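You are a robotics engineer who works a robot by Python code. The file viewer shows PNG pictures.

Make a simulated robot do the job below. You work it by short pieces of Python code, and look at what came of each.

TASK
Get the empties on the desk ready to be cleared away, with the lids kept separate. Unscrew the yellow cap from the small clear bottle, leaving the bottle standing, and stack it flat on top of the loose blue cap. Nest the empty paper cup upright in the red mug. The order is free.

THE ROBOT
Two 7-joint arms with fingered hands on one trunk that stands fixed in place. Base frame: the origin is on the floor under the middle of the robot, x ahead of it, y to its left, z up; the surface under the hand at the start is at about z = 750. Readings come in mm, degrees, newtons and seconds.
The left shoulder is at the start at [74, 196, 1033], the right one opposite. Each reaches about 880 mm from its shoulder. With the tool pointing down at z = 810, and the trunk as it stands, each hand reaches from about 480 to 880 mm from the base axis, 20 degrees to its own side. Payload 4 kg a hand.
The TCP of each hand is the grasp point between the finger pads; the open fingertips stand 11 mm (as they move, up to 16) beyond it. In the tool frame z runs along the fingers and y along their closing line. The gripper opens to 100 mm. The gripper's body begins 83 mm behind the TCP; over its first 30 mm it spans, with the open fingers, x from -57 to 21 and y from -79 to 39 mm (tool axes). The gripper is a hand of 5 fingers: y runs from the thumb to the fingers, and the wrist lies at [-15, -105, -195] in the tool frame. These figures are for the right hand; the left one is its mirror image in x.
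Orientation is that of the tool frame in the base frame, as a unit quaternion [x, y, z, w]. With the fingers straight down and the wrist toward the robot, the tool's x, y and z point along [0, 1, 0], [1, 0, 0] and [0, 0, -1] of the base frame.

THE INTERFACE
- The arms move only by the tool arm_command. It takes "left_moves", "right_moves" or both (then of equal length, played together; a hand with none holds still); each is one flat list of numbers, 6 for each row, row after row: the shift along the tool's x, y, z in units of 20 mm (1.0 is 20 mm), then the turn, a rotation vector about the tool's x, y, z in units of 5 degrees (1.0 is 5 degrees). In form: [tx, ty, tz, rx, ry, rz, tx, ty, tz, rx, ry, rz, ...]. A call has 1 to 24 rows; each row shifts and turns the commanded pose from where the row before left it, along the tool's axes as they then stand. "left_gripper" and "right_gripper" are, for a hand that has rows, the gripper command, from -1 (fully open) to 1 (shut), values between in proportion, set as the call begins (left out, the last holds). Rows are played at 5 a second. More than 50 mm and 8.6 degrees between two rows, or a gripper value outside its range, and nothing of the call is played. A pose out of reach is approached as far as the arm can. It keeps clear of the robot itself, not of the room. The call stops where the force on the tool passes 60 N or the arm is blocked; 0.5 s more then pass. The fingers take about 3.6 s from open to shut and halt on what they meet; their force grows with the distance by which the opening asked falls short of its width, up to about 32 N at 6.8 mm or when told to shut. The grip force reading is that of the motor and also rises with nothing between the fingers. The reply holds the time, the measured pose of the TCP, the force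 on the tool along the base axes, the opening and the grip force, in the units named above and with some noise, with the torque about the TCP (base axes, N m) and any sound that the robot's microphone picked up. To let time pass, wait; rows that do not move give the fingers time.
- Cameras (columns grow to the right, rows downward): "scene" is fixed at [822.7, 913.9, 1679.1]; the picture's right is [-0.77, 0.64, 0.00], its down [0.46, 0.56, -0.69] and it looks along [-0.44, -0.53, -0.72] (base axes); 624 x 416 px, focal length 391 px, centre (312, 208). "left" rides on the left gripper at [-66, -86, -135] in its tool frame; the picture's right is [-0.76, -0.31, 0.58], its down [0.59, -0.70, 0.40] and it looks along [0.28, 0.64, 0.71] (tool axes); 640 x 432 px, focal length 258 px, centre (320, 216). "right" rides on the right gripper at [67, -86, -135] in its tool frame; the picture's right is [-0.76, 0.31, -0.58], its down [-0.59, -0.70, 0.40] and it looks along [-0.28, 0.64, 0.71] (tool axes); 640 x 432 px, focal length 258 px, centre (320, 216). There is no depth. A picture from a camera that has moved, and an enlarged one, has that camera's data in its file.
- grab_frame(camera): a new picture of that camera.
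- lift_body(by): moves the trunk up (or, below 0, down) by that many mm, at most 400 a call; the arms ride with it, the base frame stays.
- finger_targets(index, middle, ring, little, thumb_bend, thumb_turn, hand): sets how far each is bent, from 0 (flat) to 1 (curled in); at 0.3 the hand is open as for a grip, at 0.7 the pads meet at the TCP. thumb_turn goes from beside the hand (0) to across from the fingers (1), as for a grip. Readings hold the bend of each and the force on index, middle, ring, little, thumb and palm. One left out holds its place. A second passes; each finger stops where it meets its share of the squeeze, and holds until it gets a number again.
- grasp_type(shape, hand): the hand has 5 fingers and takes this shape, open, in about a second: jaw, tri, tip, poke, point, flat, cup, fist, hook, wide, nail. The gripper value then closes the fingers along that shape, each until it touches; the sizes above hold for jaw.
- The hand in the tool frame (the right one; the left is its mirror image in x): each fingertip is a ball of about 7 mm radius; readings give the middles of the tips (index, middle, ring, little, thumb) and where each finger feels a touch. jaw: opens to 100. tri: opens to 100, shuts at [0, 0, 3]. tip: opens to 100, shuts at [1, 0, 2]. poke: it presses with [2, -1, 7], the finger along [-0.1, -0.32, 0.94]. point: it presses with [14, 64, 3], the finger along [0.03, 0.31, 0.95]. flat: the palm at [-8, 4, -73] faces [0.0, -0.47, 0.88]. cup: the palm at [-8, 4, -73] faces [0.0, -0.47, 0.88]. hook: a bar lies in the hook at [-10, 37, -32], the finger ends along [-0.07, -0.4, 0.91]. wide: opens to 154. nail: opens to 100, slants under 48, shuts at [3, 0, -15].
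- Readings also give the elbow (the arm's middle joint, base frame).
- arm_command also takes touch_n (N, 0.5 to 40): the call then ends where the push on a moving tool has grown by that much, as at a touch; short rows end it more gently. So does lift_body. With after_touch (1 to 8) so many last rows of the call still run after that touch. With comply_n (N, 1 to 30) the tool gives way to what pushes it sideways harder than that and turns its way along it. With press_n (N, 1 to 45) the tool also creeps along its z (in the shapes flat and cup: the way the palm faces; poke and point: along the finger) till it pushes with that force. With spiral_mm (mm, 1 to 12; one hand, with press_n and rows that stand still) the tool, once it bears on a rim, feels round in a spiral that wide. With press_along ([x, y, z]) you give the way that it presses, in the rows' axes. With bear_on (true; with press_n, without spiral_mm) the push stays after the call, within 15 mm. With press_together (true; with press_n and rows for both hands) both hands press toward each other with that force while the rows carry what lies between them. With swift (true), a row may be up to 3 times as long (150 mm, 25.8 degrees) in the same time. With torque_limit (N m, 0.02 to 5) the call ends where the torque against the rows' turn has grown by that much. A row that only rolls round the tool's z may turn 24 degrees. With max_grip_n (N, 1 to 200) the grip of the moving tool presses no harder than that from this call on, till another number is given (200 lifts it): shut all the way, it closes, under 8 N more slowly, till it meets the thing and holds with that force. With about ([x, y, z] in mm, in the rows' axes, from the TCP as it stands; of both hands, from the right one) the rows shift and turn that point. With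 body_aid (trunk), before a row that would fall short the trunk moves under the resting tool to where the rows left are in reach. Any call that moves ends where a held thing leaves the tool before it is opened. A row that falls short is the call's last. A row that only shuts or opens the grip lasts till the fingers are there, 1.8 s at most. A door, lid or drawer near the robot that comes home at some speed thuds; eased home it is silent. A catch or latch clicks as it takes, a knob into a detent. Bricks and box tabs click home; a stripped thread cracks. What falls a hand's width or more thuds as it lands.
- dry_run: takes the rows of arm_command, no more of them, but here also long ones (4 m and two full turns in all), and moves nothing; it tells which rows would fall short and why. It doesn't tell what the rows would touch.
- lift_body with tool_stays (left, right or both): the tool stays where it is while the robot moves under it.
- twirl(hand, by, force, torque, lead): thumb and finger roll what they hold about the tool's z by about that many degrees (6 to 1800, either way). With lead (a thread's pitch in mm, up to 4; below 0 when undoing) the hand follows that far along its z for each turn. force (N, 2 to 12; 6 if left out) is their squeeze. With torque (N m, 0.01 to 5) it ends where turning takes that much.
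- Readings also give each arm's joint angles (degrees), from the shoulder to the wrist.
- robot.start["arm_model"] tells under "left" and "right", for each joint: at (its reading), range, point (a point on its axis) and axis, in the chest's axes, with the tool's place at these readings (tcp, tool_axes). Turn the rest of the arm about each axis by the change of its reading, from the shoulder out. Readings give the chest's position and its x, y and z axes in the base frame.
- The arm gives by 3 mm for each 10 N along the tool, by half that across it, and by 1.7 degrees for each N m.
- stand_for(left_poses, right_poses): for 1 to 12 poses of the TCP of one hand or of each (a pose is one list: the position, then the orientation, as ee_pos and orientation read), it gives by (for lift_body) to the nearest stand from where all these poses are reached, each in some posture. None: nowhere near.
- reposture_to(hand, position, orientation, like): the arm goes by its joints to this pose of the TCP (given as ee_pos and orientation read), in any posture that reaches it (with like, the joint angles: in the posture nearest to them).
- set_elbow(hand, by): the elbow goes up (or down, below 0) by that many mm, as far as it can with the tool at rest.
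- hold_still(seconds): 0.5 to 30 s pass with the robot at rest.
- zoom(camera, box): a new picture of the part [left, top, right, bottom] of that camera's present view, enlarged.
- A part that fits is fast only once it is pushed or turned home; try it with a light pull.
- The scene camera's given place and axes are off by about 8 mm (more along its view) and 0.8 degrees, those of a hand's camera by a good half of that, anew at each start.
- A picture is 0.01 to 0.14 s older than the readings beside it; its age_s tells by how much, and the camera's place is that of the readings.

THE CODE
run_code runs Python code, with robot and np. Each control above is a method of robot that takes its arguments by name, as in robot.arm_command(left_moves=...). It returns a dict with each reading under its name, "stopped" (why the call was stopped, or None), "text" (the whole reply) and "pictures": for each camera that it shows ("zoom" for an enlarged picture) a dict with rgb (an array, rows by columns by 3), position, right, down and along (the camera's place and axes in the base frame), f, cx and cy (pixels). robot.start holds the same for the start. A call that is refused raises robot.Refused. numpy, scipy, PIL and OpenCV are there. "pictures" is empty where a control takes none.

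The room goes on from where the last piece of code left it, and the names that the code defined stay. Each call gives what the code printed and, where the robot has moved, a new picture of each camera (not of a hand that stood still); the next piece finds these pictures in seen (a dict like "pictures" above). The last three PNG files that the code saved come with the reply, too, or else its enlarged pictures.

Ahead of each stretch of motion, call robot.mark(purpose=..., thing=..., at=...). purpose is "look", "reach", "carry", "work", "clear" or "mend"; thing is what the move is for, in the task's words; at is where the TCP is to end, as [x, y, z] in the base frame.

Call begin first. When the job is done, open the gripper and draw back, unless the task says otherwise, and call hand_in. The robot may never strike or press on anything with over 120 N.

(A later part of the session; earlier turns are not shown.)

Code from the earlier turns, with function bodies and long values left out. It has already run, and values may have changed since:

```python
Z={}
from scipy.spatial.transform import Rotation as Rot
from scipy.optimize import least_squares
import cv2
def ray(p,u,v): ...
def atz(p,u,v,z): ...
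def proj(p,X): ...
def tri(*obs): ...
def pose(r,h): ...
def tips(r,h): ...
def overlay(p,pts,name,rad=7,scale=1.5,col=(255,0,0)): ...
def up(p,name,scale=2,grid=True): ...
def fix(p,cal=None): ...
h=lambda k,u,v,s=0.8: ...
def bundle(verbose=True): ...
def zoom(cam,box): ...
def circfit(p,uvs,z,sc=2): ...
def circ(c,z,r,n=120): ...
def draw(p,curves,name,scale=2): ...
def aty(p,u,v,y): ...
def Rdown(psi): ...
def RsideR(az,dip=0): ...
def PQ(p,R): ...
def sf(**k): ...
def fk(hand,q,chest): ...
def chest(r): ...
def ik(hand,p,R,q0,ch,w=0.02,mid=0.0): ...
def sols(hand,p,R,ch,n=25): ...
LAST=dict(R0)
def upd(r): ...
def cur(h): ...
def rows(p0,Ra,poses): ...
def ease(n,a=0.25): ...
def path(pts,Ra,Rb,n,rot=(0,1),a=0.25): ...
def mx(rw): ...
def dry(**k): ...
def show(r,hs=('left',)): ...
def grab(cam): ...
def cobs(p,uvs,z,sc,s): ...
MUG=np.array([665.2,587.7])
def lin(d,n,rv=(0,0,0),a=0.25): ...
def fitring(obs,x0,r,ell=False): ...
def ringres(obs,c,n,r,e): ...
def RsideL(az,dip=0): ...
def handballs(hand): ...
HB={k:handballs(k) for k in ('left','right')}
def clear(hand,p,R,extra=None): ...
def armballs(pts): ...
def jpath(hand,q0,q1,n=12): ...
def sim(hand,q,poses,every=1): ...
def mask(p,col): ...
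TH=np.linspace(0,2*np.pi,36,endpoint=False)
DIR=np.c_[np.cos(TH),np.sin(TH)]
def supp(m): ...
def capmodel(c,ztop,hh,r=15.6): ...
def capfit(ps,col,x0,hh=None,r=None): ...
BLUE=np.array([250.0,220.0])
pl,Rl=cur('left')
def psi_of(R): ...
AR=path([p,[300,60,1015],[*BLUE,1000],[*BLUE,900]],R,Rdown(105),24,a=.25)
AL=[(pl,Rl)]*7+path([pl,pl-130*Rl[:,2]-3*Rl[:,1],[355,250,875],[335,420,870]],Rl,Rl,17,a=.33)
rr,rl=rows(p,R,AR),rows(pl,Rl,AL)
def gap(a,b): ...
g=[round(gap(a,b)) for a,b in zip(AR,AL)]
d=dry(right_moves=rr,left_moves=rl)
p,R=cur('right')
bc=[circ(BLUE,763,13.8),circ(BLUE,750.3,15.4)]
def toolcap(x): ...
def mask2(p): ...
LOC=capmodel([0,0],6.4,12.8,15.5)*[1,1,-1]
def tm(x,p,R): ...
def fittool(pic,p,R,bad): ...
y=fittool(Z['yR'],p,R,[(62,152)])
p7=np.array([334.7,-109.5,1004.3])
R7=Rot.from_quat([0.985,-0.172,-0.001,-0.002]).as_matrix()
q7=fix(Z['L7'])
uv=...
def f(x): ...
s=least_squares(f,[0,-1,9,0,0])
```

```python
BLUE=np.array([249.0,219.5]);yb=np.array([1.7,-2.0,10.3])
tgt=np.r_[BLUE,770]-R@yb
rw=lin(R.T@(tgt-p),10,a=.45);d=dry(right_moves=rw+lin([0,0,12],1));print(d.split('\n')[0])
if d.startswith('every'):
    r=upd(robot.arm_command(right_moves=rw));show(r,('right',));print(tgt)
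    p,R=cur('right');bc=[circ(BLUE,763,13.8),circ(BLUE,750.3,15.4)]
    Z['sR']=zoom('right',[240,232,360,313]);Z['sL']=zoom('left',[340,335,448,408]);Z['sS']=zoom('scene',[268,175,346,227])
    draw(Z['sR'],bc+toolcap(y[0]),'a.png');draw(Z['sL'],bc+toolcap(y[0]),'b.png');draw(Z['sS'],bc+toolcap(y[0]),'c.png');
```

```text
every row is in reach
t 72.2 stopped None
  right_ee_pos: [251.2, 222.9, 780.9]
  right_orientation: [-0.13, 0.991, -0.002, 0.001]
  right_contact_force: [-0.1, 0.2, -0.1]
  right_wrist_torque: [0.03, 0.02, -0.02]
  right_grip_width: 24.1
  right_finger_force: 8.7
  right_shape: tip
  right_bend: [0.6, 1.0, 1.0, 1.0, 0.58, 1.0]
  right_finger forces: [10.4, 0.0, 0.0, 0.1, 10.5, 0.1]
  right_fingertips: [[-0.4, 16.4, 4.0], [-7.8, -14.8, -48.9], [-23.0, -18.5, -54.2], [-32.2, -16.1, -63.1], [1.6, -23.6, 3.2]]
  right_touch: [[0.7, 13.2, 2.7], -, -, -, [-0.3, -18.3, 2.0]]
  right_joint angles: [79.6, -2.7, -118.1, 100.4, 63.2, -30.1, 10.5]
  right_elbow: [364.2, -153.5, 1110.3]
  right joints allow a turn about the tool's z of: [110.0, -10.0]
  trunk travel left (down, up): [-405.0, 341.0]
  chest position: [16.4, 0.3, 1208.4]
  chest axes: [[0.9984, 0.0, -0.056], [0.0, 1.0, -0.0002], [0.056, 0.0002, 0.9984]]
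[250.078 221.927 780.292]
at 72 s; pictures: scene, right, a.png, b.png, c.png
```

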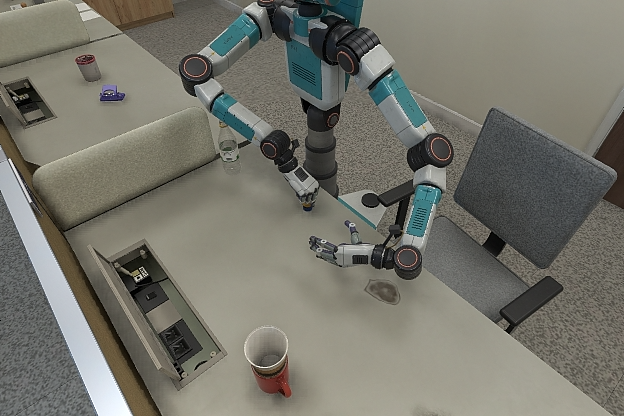

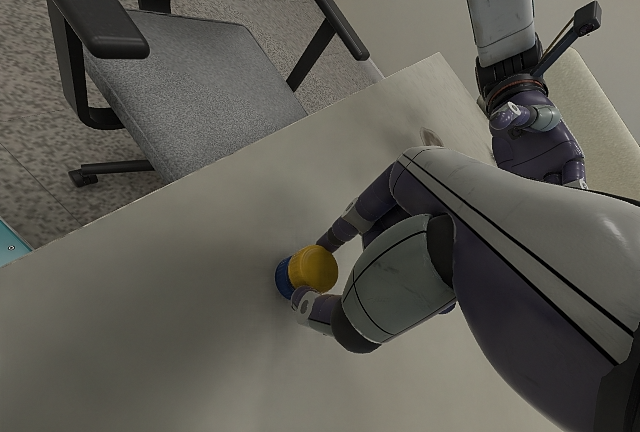

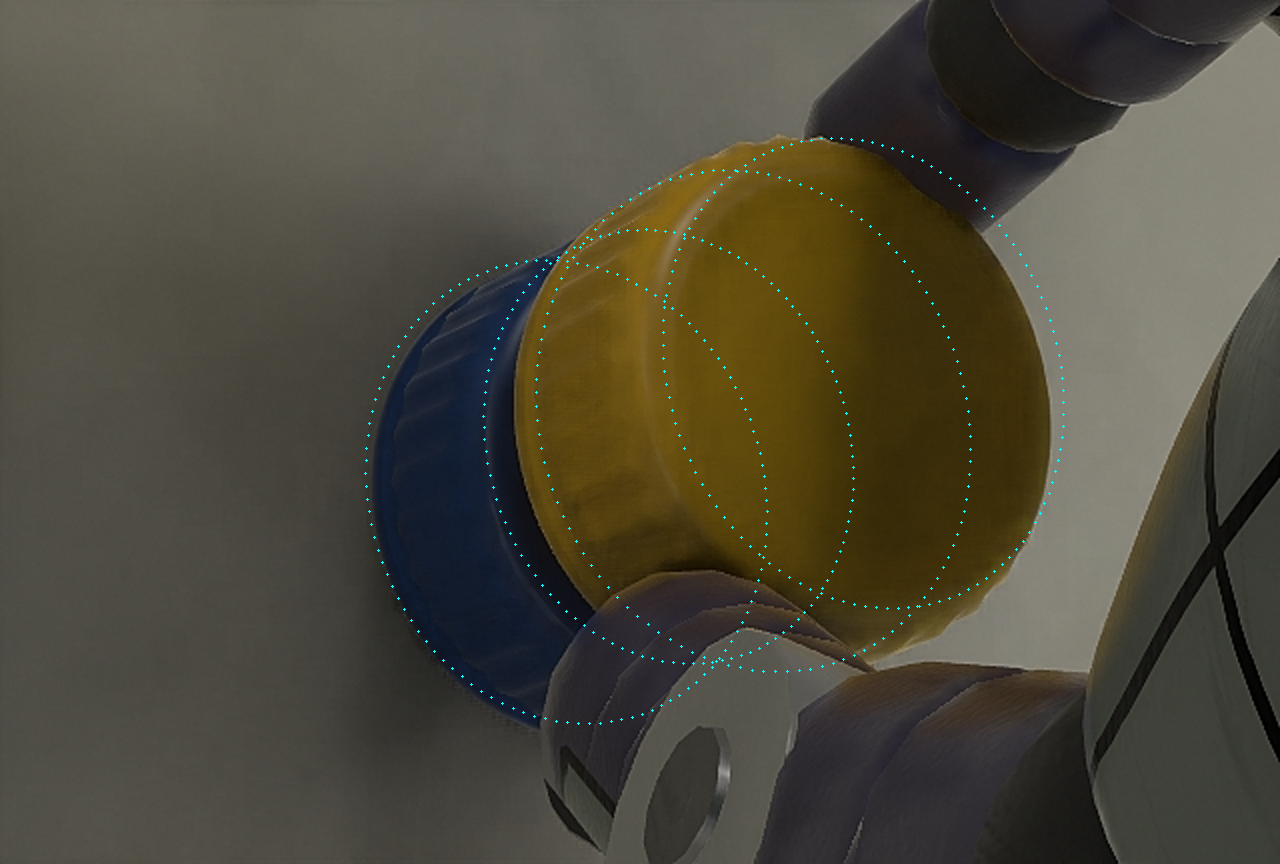

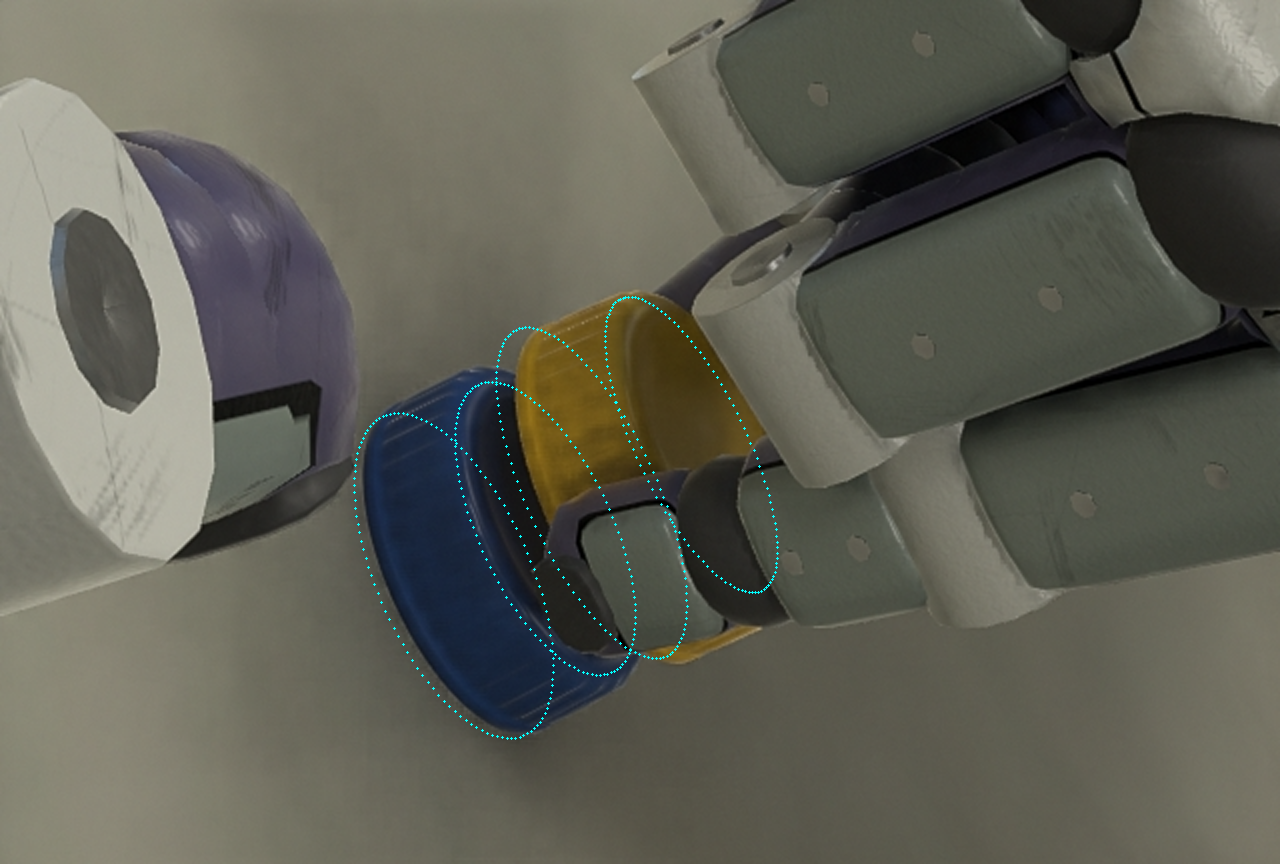

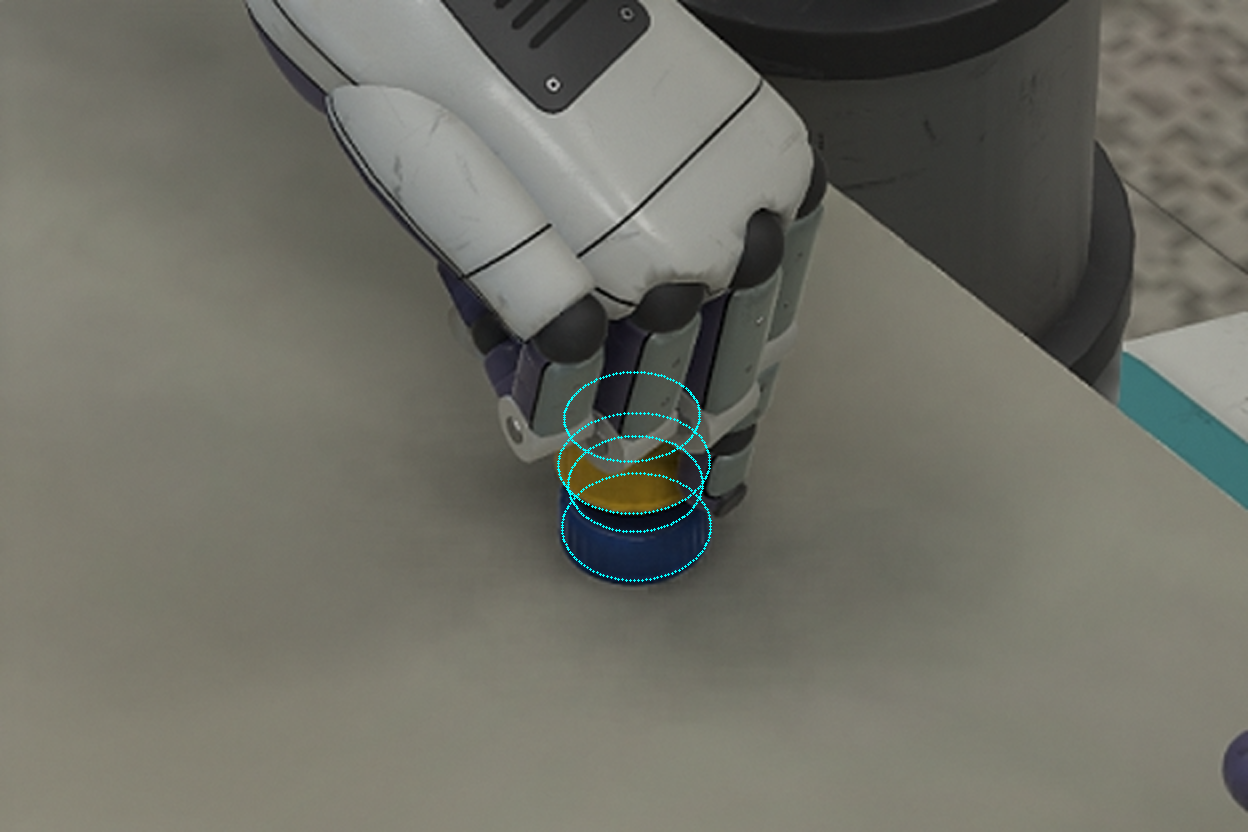

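```python
OB={'sR':([(440,313),(400,365),(378,430),(374,490),(385,560),(415,630),(470,690),(530,724)],[(575,240),(540,290),(520,345),(514,400),(522,470),(548,540),(592,606)]),
'sL':([(385,420),(367,450),(364,500),(380,570),(410,635),(455,695),(500,730),(530,731)],[(533,337),(518,370),(518,420),(535,490),(548,522),(650,657),(680,662)]),
'sS':([(560,535),(575,565),(605,581),(635,585),(670,578),(698,558),(709,530)],[(558,465),(572,493),(600,509),(633,514),(670,506)])}
def f(x):
    out=[];n=np.r_[x[11:13],1];n/=np.linalg.norm(n)
    for i,(k,(b,yv)) in enumerate(OB.items()):
        q=fix(Z[k]);B=np.r_[x[3+2*i:5+2*i],750.3];w=.5 if k=='sS' else 1
        out+=[w*(np.linalg.norm(atz(q,u/2,v/2,B[2])-B)-x[9]) for u,v in b];Y=B+x[:3]
        for u,v in yv:
            o,d=ray(q,u/2,v/2);out.append(w*(np.linalg.norm(o+d*((Y-o)@n)/(d@n)-Y)-x[10]))
    return np.r_[out,x[11:13]*2]
s=least_squares(f,[0,0,20,*BLUE,*BLUE,*BLUE,15.4,15.4,0,0]);print(s.x,np.abs(s.fun).max(),np.sqrt(np.diag(np.linalg.inv(s.jac.T@s.jac)))*.15)
ch=chest(LAST);a,B,pts=fk('right',LAST['right_joint angles'],ch);print(clear('right',a,B,armballs(pts)),pts.round())
Z['L8']=zoom('left',[340,150,640,352])
```

```text
[ -0.141  -0.384  20.201 249.763 219.242 248.882 217.564 250.27  220.361  15.346  15.476  -0.041  -0.035] 0.2136506685363031 [0.108 0.204 0.214 0.089 0.114 0.064 0.137 0.137 0.148 0.085 0.104 0.011 0.017]
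[57. 79. 20.] [[  36. -125. 1208.]
 [  36. -196. 1208.]
 [ 136. -191. 1183.]
 [ 365. -153. 1113.]
 [ 360.  -60. 1064.]
 [ 290.  125.  978.]
 [ 282.  157.  934.]]
at 72 s; pictures: 173_zoom.png
```

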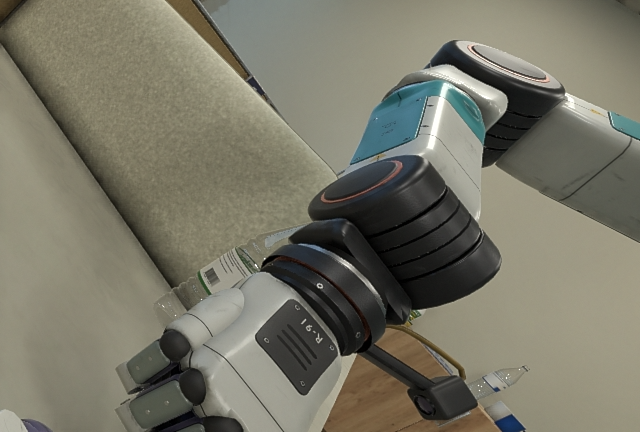

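```python
p,R=cur('right');n=np.array([-0.035,-0.042,1]);n/=np.linalg.norm(n)
rv=np.degrees(R.T@np.cross(n,[0,0,1]));d=R.T@np.array([0.15,0.35,-3.5])
r=upd(robot.arm_command(right_moves=lin(d,2,rv=rv),about=[2.3,-2.8,10.3]));print(r['stopped'],r['right_ee_pos'],r['right_elbow'],r['right_joint angles'],r['right_contact_force'])
p2,R2=cur('right');mv=(p2+R2@[2.3,-2.8,10.3])-(p+R@[2.3,-2.8,10.3]);print('cap moved',mv)
if r['right_elbow'][2]>1098 and np.linalg.norm(mv[:2]-[0.15,0.35])<1.2:
    r=upd(robot.arm_command(right_moves=[float(v) for v in np.r_[R2.T@[0,0,-0.9]/20,0,0,0]]*8,touch_n=2));show(r,('right',))
p,R=cur('right')
Z['sR']=zoom('right',[240,232,360,313]);Z['sL']=zoom('left',[340,335,448,408]);Z['sS']=zoom('scene',[268,175,346,227])
up(Z['sR'],'a.png');up(Z['sL'],'b.png');up(Z['sS'],'c.png');
```

```text
None [251.1, 224.2, 777.1] [362.9, -146.9, 1107.3] [77.8, -3.1, -116.3, 97.7, 69.5, -32.8, 4.4] [0.0, 0.9, 0.6]
cap moved [-0.399  0.911 -3.618]
t 74.8 stopped stopped in row 6 (right hand): the force on the tool changed by as much as was asked; the commanded pose now lies on the row's line, as far along as the tool got
  right_ee_pos: [249.4, 224.6, 774.0]
  right_orientation: [-0.13, 0.991, -0.018, -0.017]
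  right_contact_force: [0.1, -0.5, 0.5]
  right_wrist_torque: [-0.01, 0.0, 0.0]
  right_grip_width: 24.2
  right_finger_force: 8.5
  right_shape: tip
  right_bend: [0.6, 1.0, 1.0, 1.0, 0.58, 1.0]
  right_finger forces: [10.3, 0.0, 0.1, 0.0, 10.4, 0.1]
  right_fingertips: [[-0.4, 16.4, 4.0], [-7.8, -14.8, -48.9], [-23.0, -18.5, -54.2], [-32.2, -16.1, -63.1], [1.6, -23.6, 3.2]]
  right_touch: [[1.9, 13.7, 2.6], -, -, -, [-0.4, -17.7, 2.3]]
  right_joint angles: [71.4, -0.6, -110.7, 97.2, 67.1, -38.8, -0.1]
  right_elbow: [349.2, -165.1, 1071.3]
  right joints allow a turn about the tool's z of: [120.0, -80.0]
  trunk travel left (down, up): [-406.0, 341.0]
  chest position: [15.9, 1.3, 1208.1]
  chest axes: [[0.9985, 0.0, -0.0553], [0.0, 1.0, -0.0002], [0.0553, 0.0002, 0.9985]]
  stopped in row 6 (right hand): the force on the tool changed by as much as was asked; the commanded pose now lies on the row's line, as far along as the tool got
at 75 s; pictures: scene, right, a.png, b.png, c.png
```

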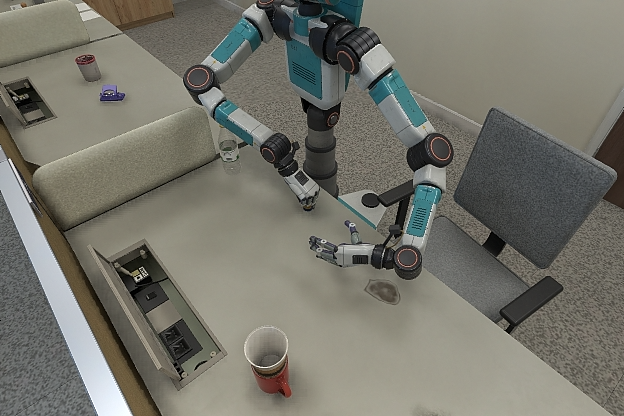

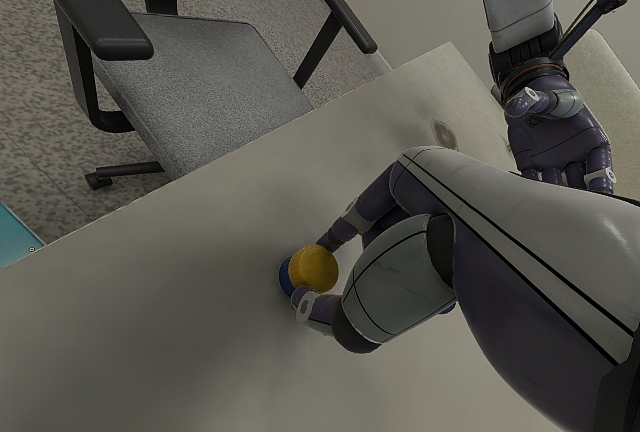

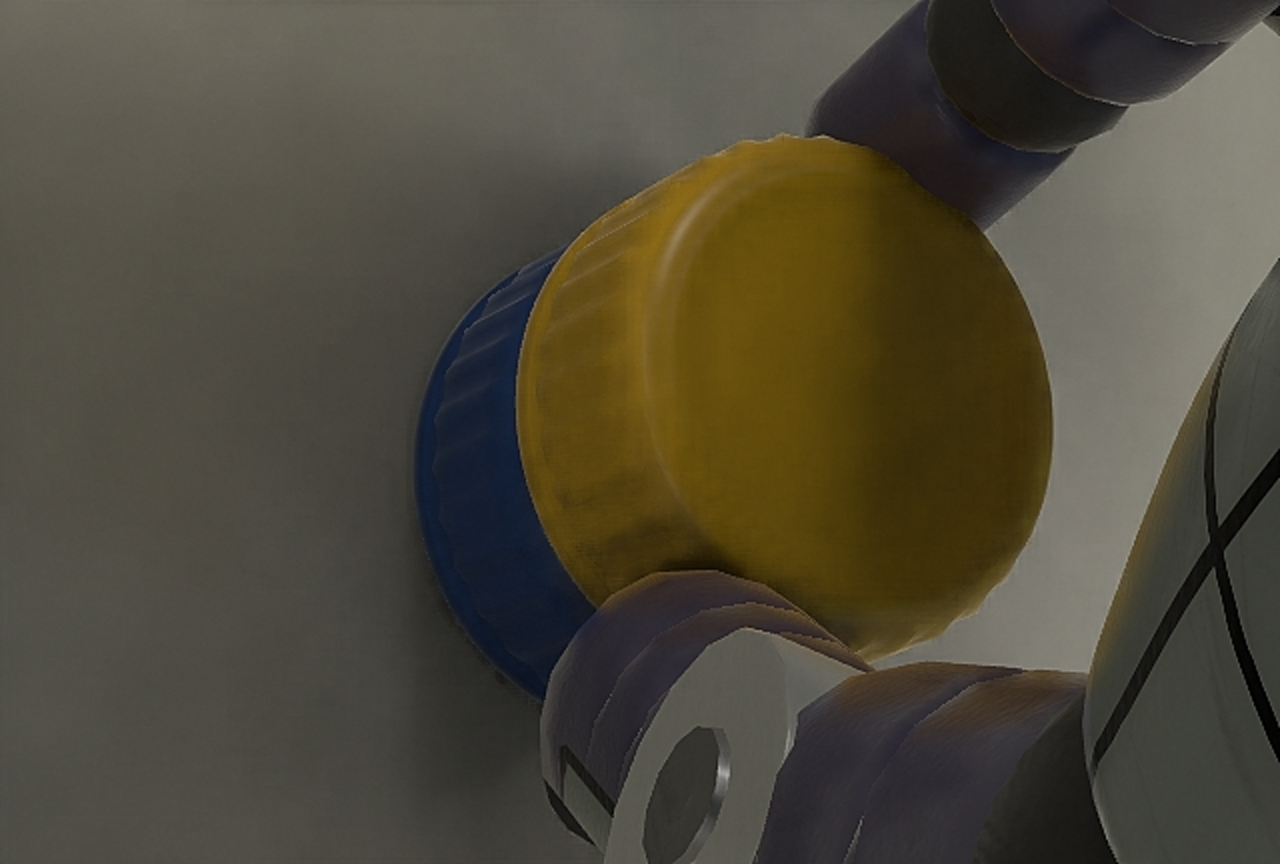

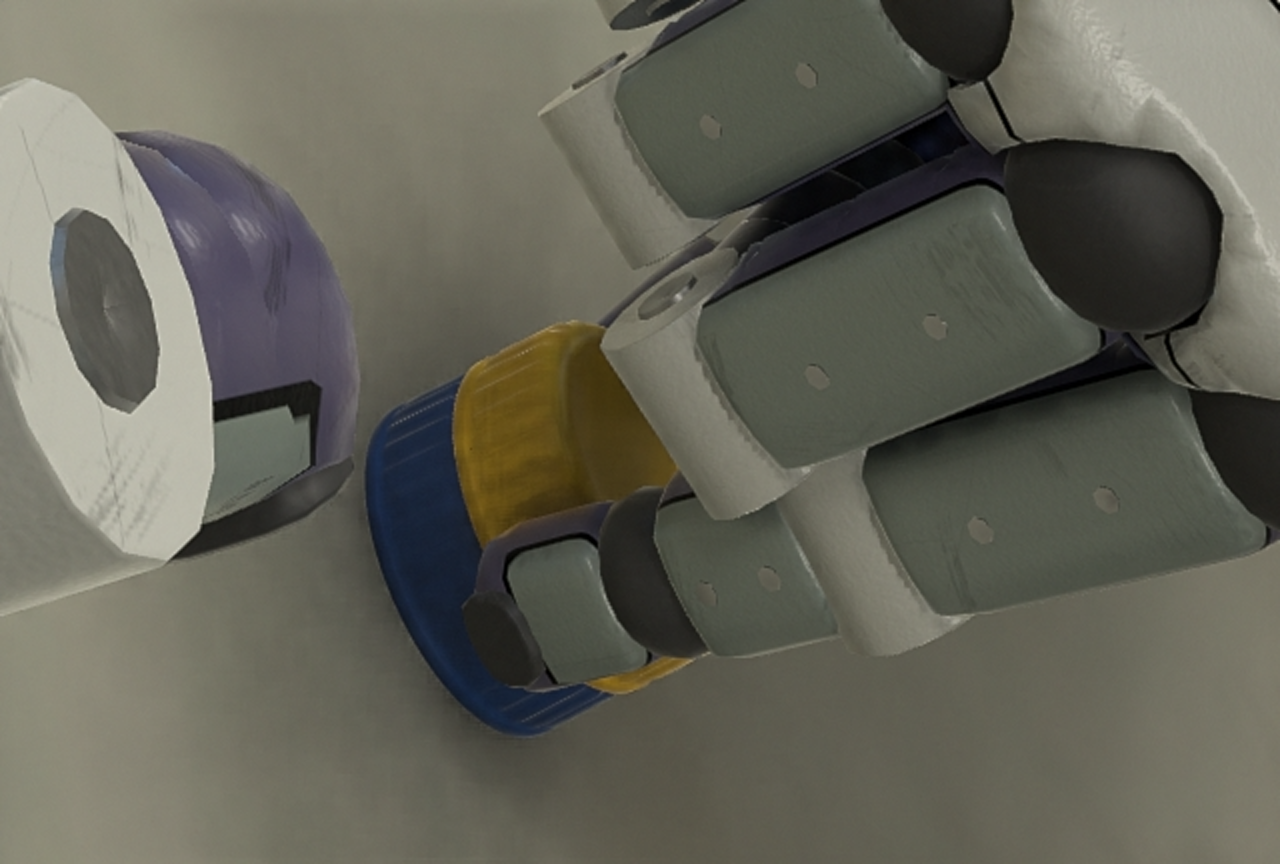

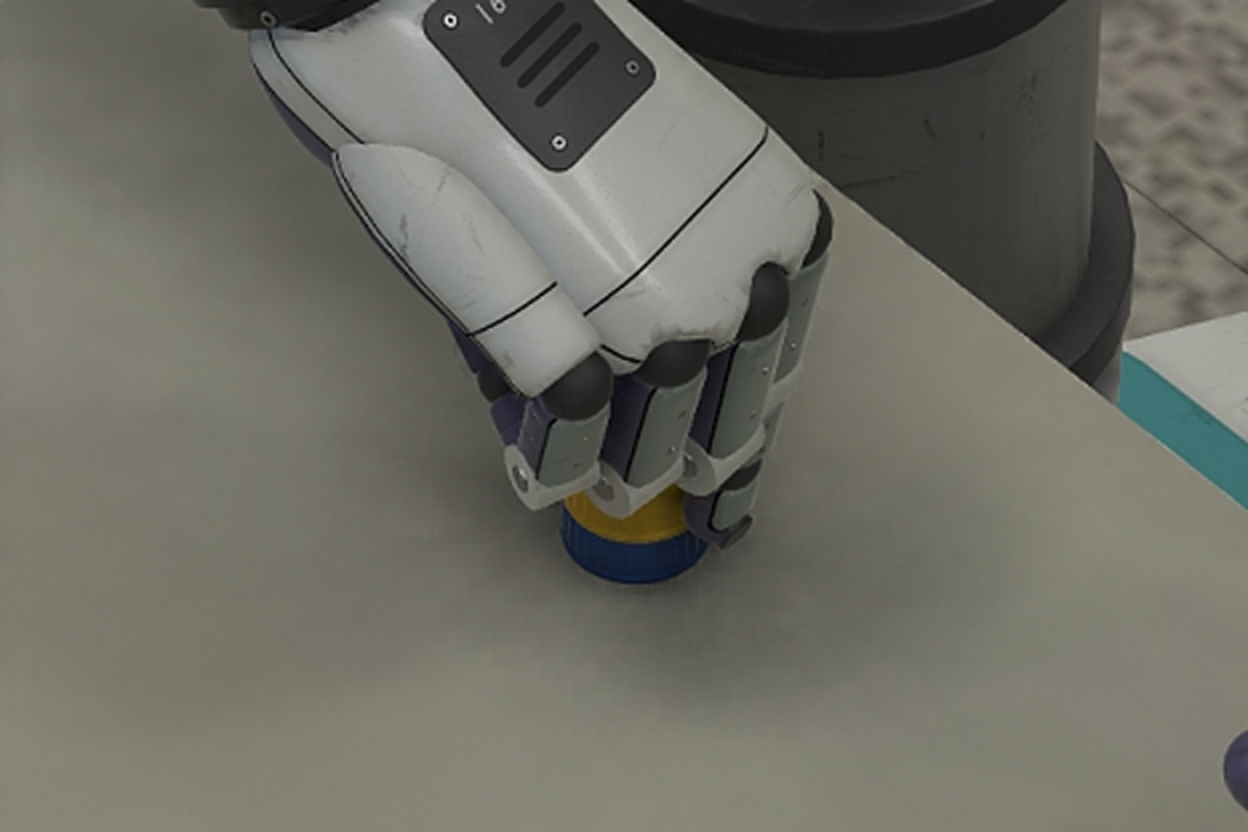

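```python
ch=chest(LAST);a,B,pts=fk('right',LAST['right_joint angles'],ch);print(pts.round(),clear('right',a,B,armballs(pts)))
u=(pts[5]-pts[4])/np.linalg.norm(pts[5]-pts[4]);top=circ([331,-112],965,13)
print('forearm axis to bottle mouth',np.linalg.norm(np.cross(top-pts[4],u),axis=1).min(),'elbow centre to mouth',np.linalg.norm(top-pts[3],axis=1).min())
Z['b9']=zoom('scene',[165,55,345,175]);draw(Z['b9'],[top,circ([329.5,-112],752,31.4),circ([329.5,-112],860,33),pts],'a.png');
```

```text
[[  35. -124. 1207.]
 [  35. -195. 1207.]
 [ 131. -194. 1169.]
 [ 350. -163. 1070.]
 [ 352.  -65. 1030.]
 [ 297.  135.  970.]
 [ 287.  165.  925.]] [26. 36.  9.]
forearm axis to bottle mouth 74.41632795885957 elbow centre to mouth 113.04647380834486
at 75 s; pictures: a.png
```

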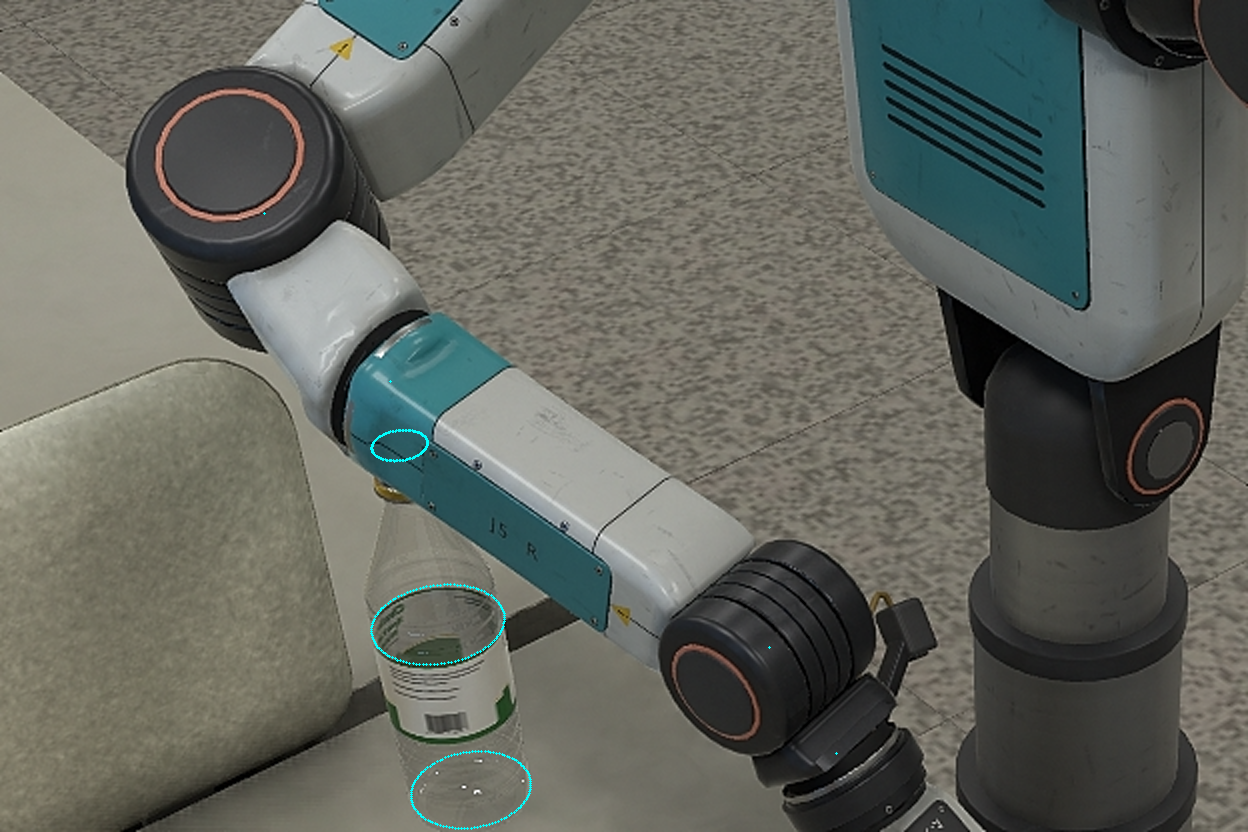

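```python
p,R=cur('right')
robot.mark(purpose='clear',thing='yellow cap',at=[float(p[0]),float(p[1]),float(p[2]+130)])
r=upd(robot.grasp_type(shape='tip',hand='right'));print(r['stopped'],r['right_grip_width'],r['right_finger forces'],r['right_elbow'],r['right_ee_pos'])
Z['sR2']=zoom('right',[240,232,360,313])
if r['right_grip_width']>50 and max(r['right_finger forces'])<0.5:
    r=upd(robot.lift_body(by=130));show(r,('right','left'))
Z['fS']=zoom('scene',[268,175,346,227]);Z['fR']=zoom('right',[187,264,295,337])
```

```text
None 29.7 [0.1, 0.0, 0.1, 0.1, 0.1, 0.0] [349.2, -165.1, 1071.3] [249.5, 224.4, 773.7]
at 76 s; pictures: scene, right, 182_zoom.png, 183_zoom.png, 184_zoom.png
```

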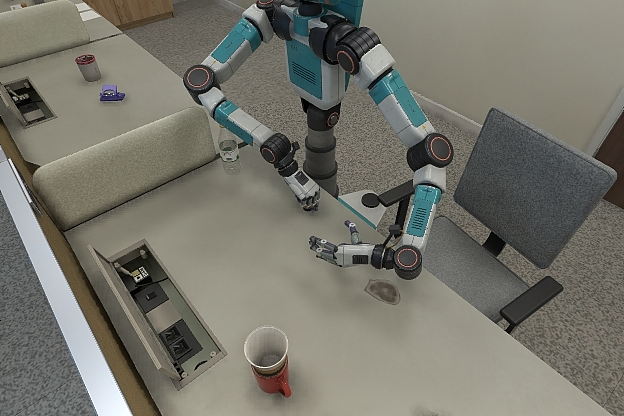

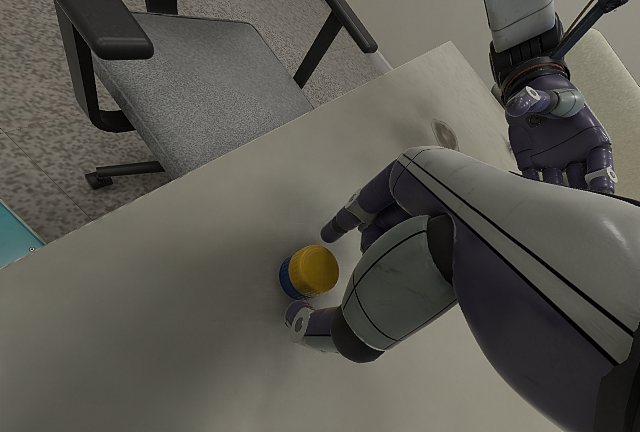

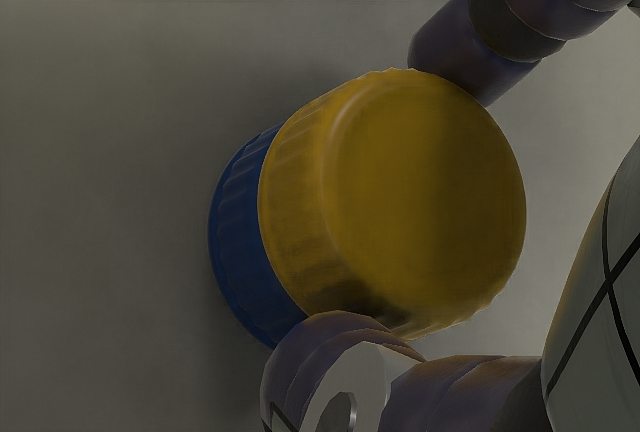

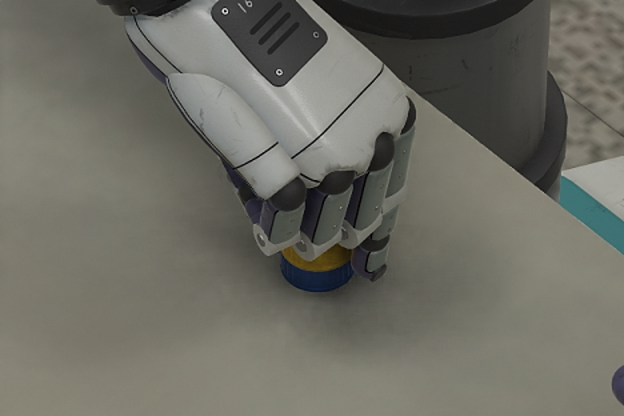

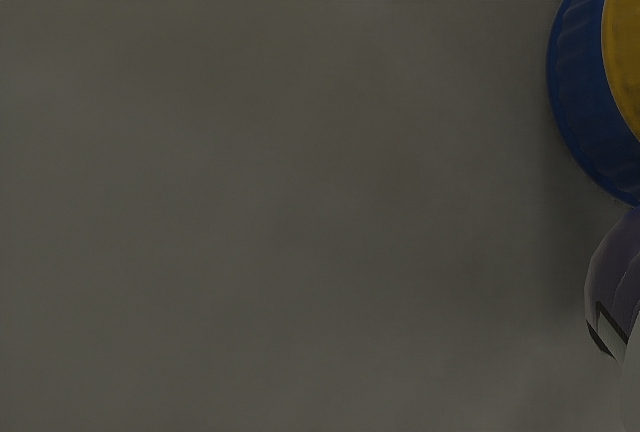

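```python
r=upd(robot.lift_body(by=130));show(r,('right','left'))
Z['fS']=zoom('scene',[268,175,346,227]);Z['fR']=zoom('right',[187,264,295,337]);Z['fB']=zoom('scene',[180,112,276,176])
```

```text
t 78.8 stopped None
  left_ee_pos: [335.4, 418.0, 999.9]
  left_orientation: [0.576, 0.488, -0.503, 0.42]
  left_contact_force: [-0.4, -0.2, 0.0]
  left_wrist_torque: [0.02, -0.02, 0.01]
  left_grip_width: 98.2
  left_finger_force: 0.0
  left_shape: jaw
  left_bend: [0.3, 0.3, 0.3, 0.31, 0.31, 0.98]
  left_finger forces: [0.0, 0.0, 0.0, 0.0, 0.0, 0.0]
  left_fingertips: [[-5.8, 55.1, -0.3], [11.3, 57.3, 4.2], [26.8, 56.7, -0.5], [42.7, 53.6, -20.7], [-0.1, -58.2, 3.5]]
  left_joint angles: [-3.5, 38.6, 29.2, 64.0, 117.6, -99.9, -13.2]
  left_elbow: [31.0, 422.9, 1079.5]
  right_ee_pos: [250.2, 222.7, 904.0]
  right_orientation: [-0.13, 0.991, -0.02, -0.021]
  right_contact_force: [0.1, -0.7, -0.3]
  right_wrist_torque: [0.01, 0.03, 0.02]
  right_grip_width: 100.0
  right_finger_force: 0.0
  right_shape: tip
  right_bend: [0.3, 0.91, 0.93, 0.96, 0.28, 0.98]
  right_finger forces: [0.0, 0.0, 0.0, 0.0, 0.1, 0.0]
  right_fingertips: [[0.8, 54.9, -1.2], [-9.1, -12.1, -32.1], [-23.8, -17.0, -40.0], [-33.5, -16.0, -48.8], [-0.2, -57.6, 3.5]]
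  right_joint angles: [54.0, 2.8, -94.3, 95.1, 62.9, -54.2, -13.1]
  right_elbow: [299.6, -182.7, 1130.0]
  trunk travel left (down, up): [-536.0, 211.0]
  chest position: [4.3, -0.1, 1339.1]
  chest axes: [[0.9999, 0.0, -0.0135], [0.0, 1.0, -0.0002], [0.0135, 0.0002, 0.9999]]
at 79 s; pictures: scene, right, left, 187_zoom.png, 188_zoom.png, 189_zoom.png
```

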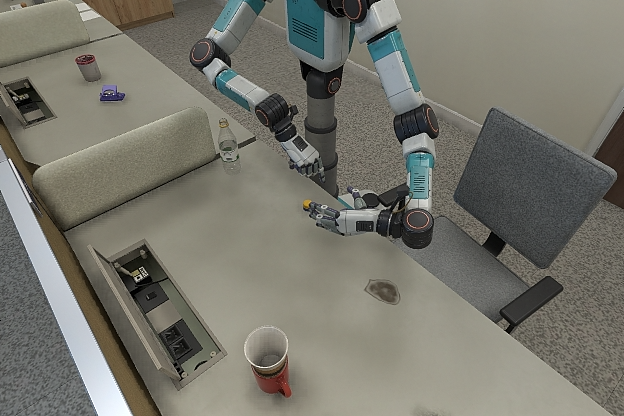

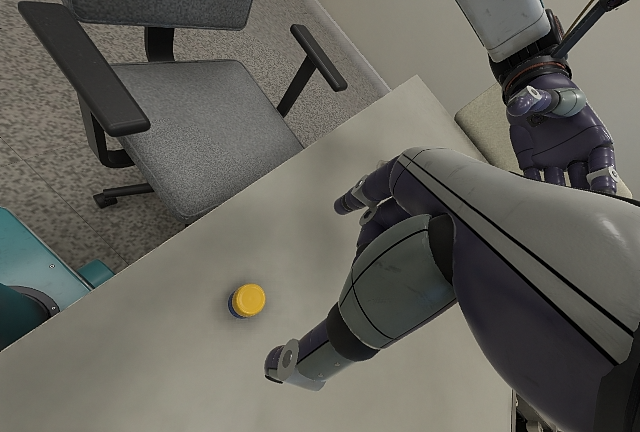

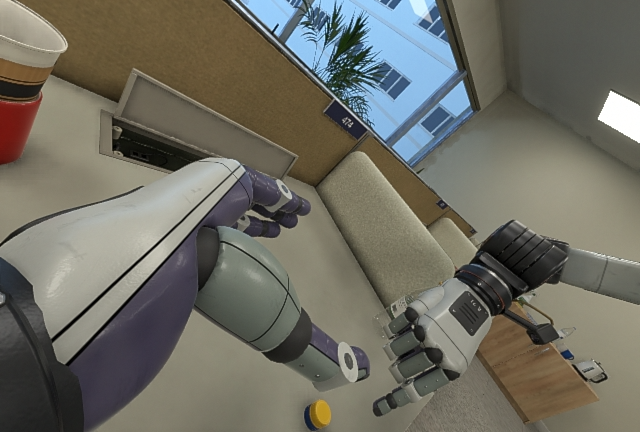

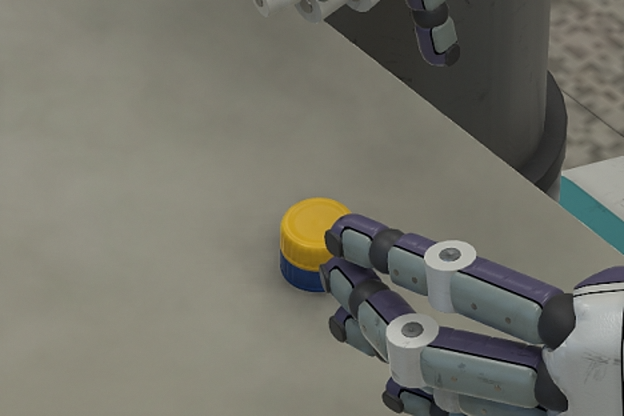

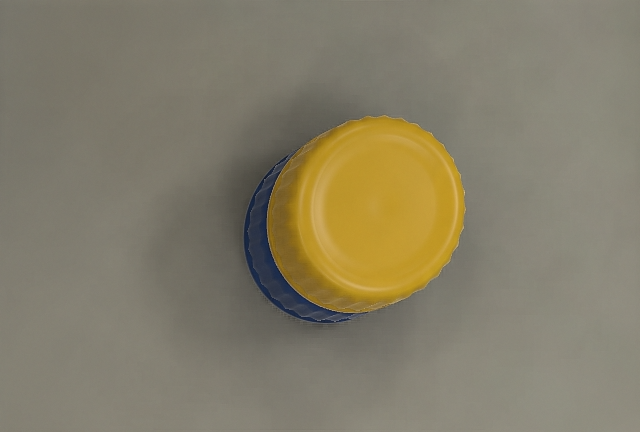

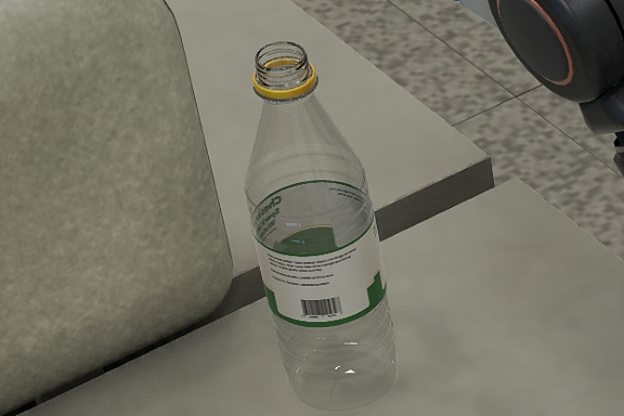

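```python
Z['eL']=zoom('left',[265,359,373,432]);Z['eM']=zoom('scene',[200,315,335,405]);Z['eM2']=zoom('left',[0,0,260,176])
up(Z['eL'],'a.png',1.5);draw(Z['eM'],[circ(MUG,912,45.3),circ(MUG,751.5,38)],'b.png',1.5);up(Z['eM2'],'c.png',1.5)
print(capfit([Z['fR'],Z['eL']],'y',[*BLUE,776,12.8,15.4],hh=12.8,r=15.45))
```

```text
(array([248.463, 218.837, 776.864,  12.8  ,  15.45 ]), np.float64(1.35))
at 79 s; pictures: a.png, b.png, c.png
```

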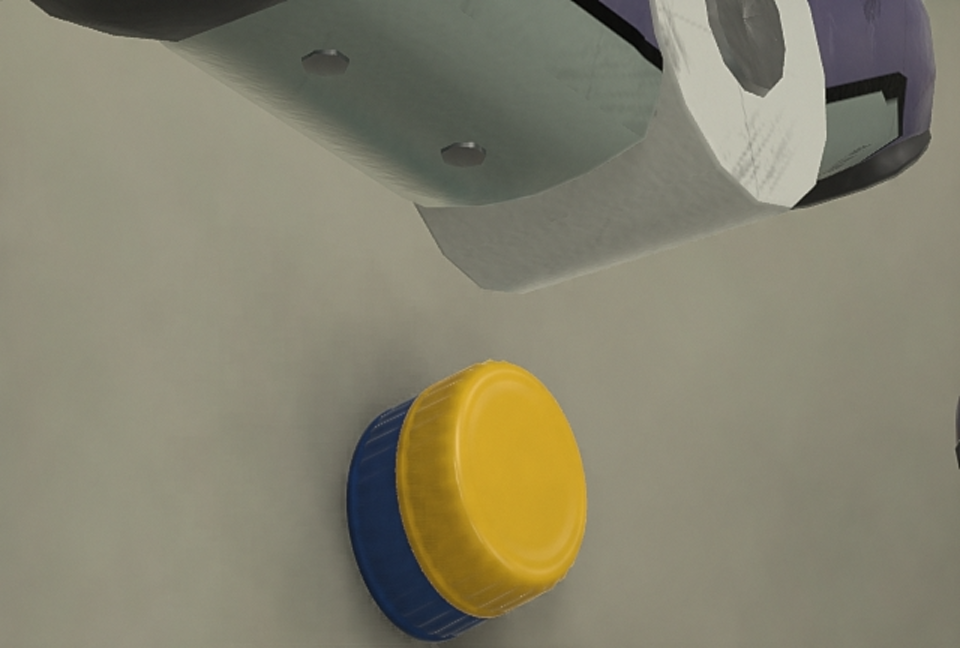

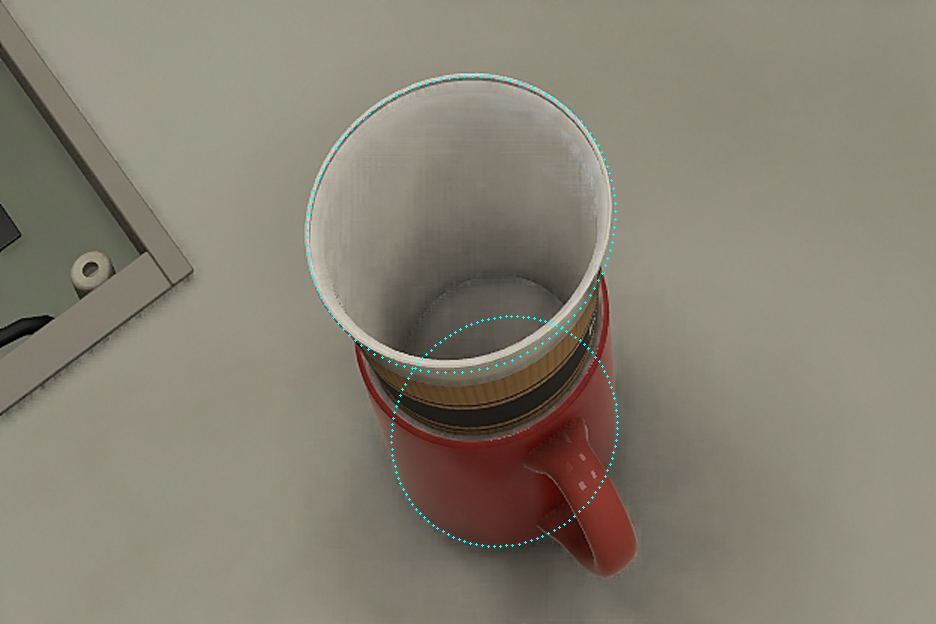

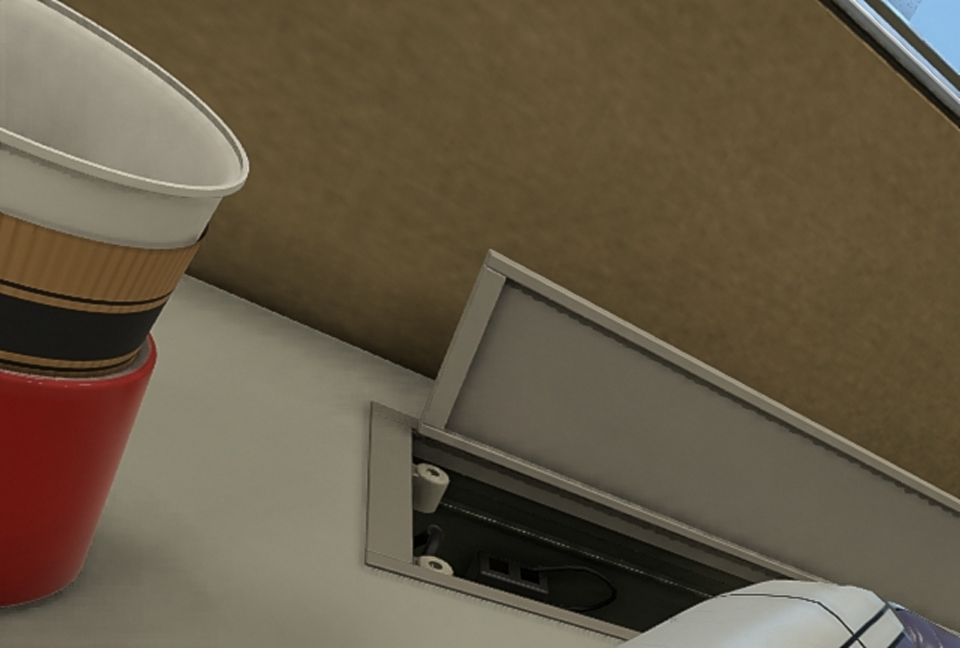

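Request:
hand_in()

```text
Handed in.
```

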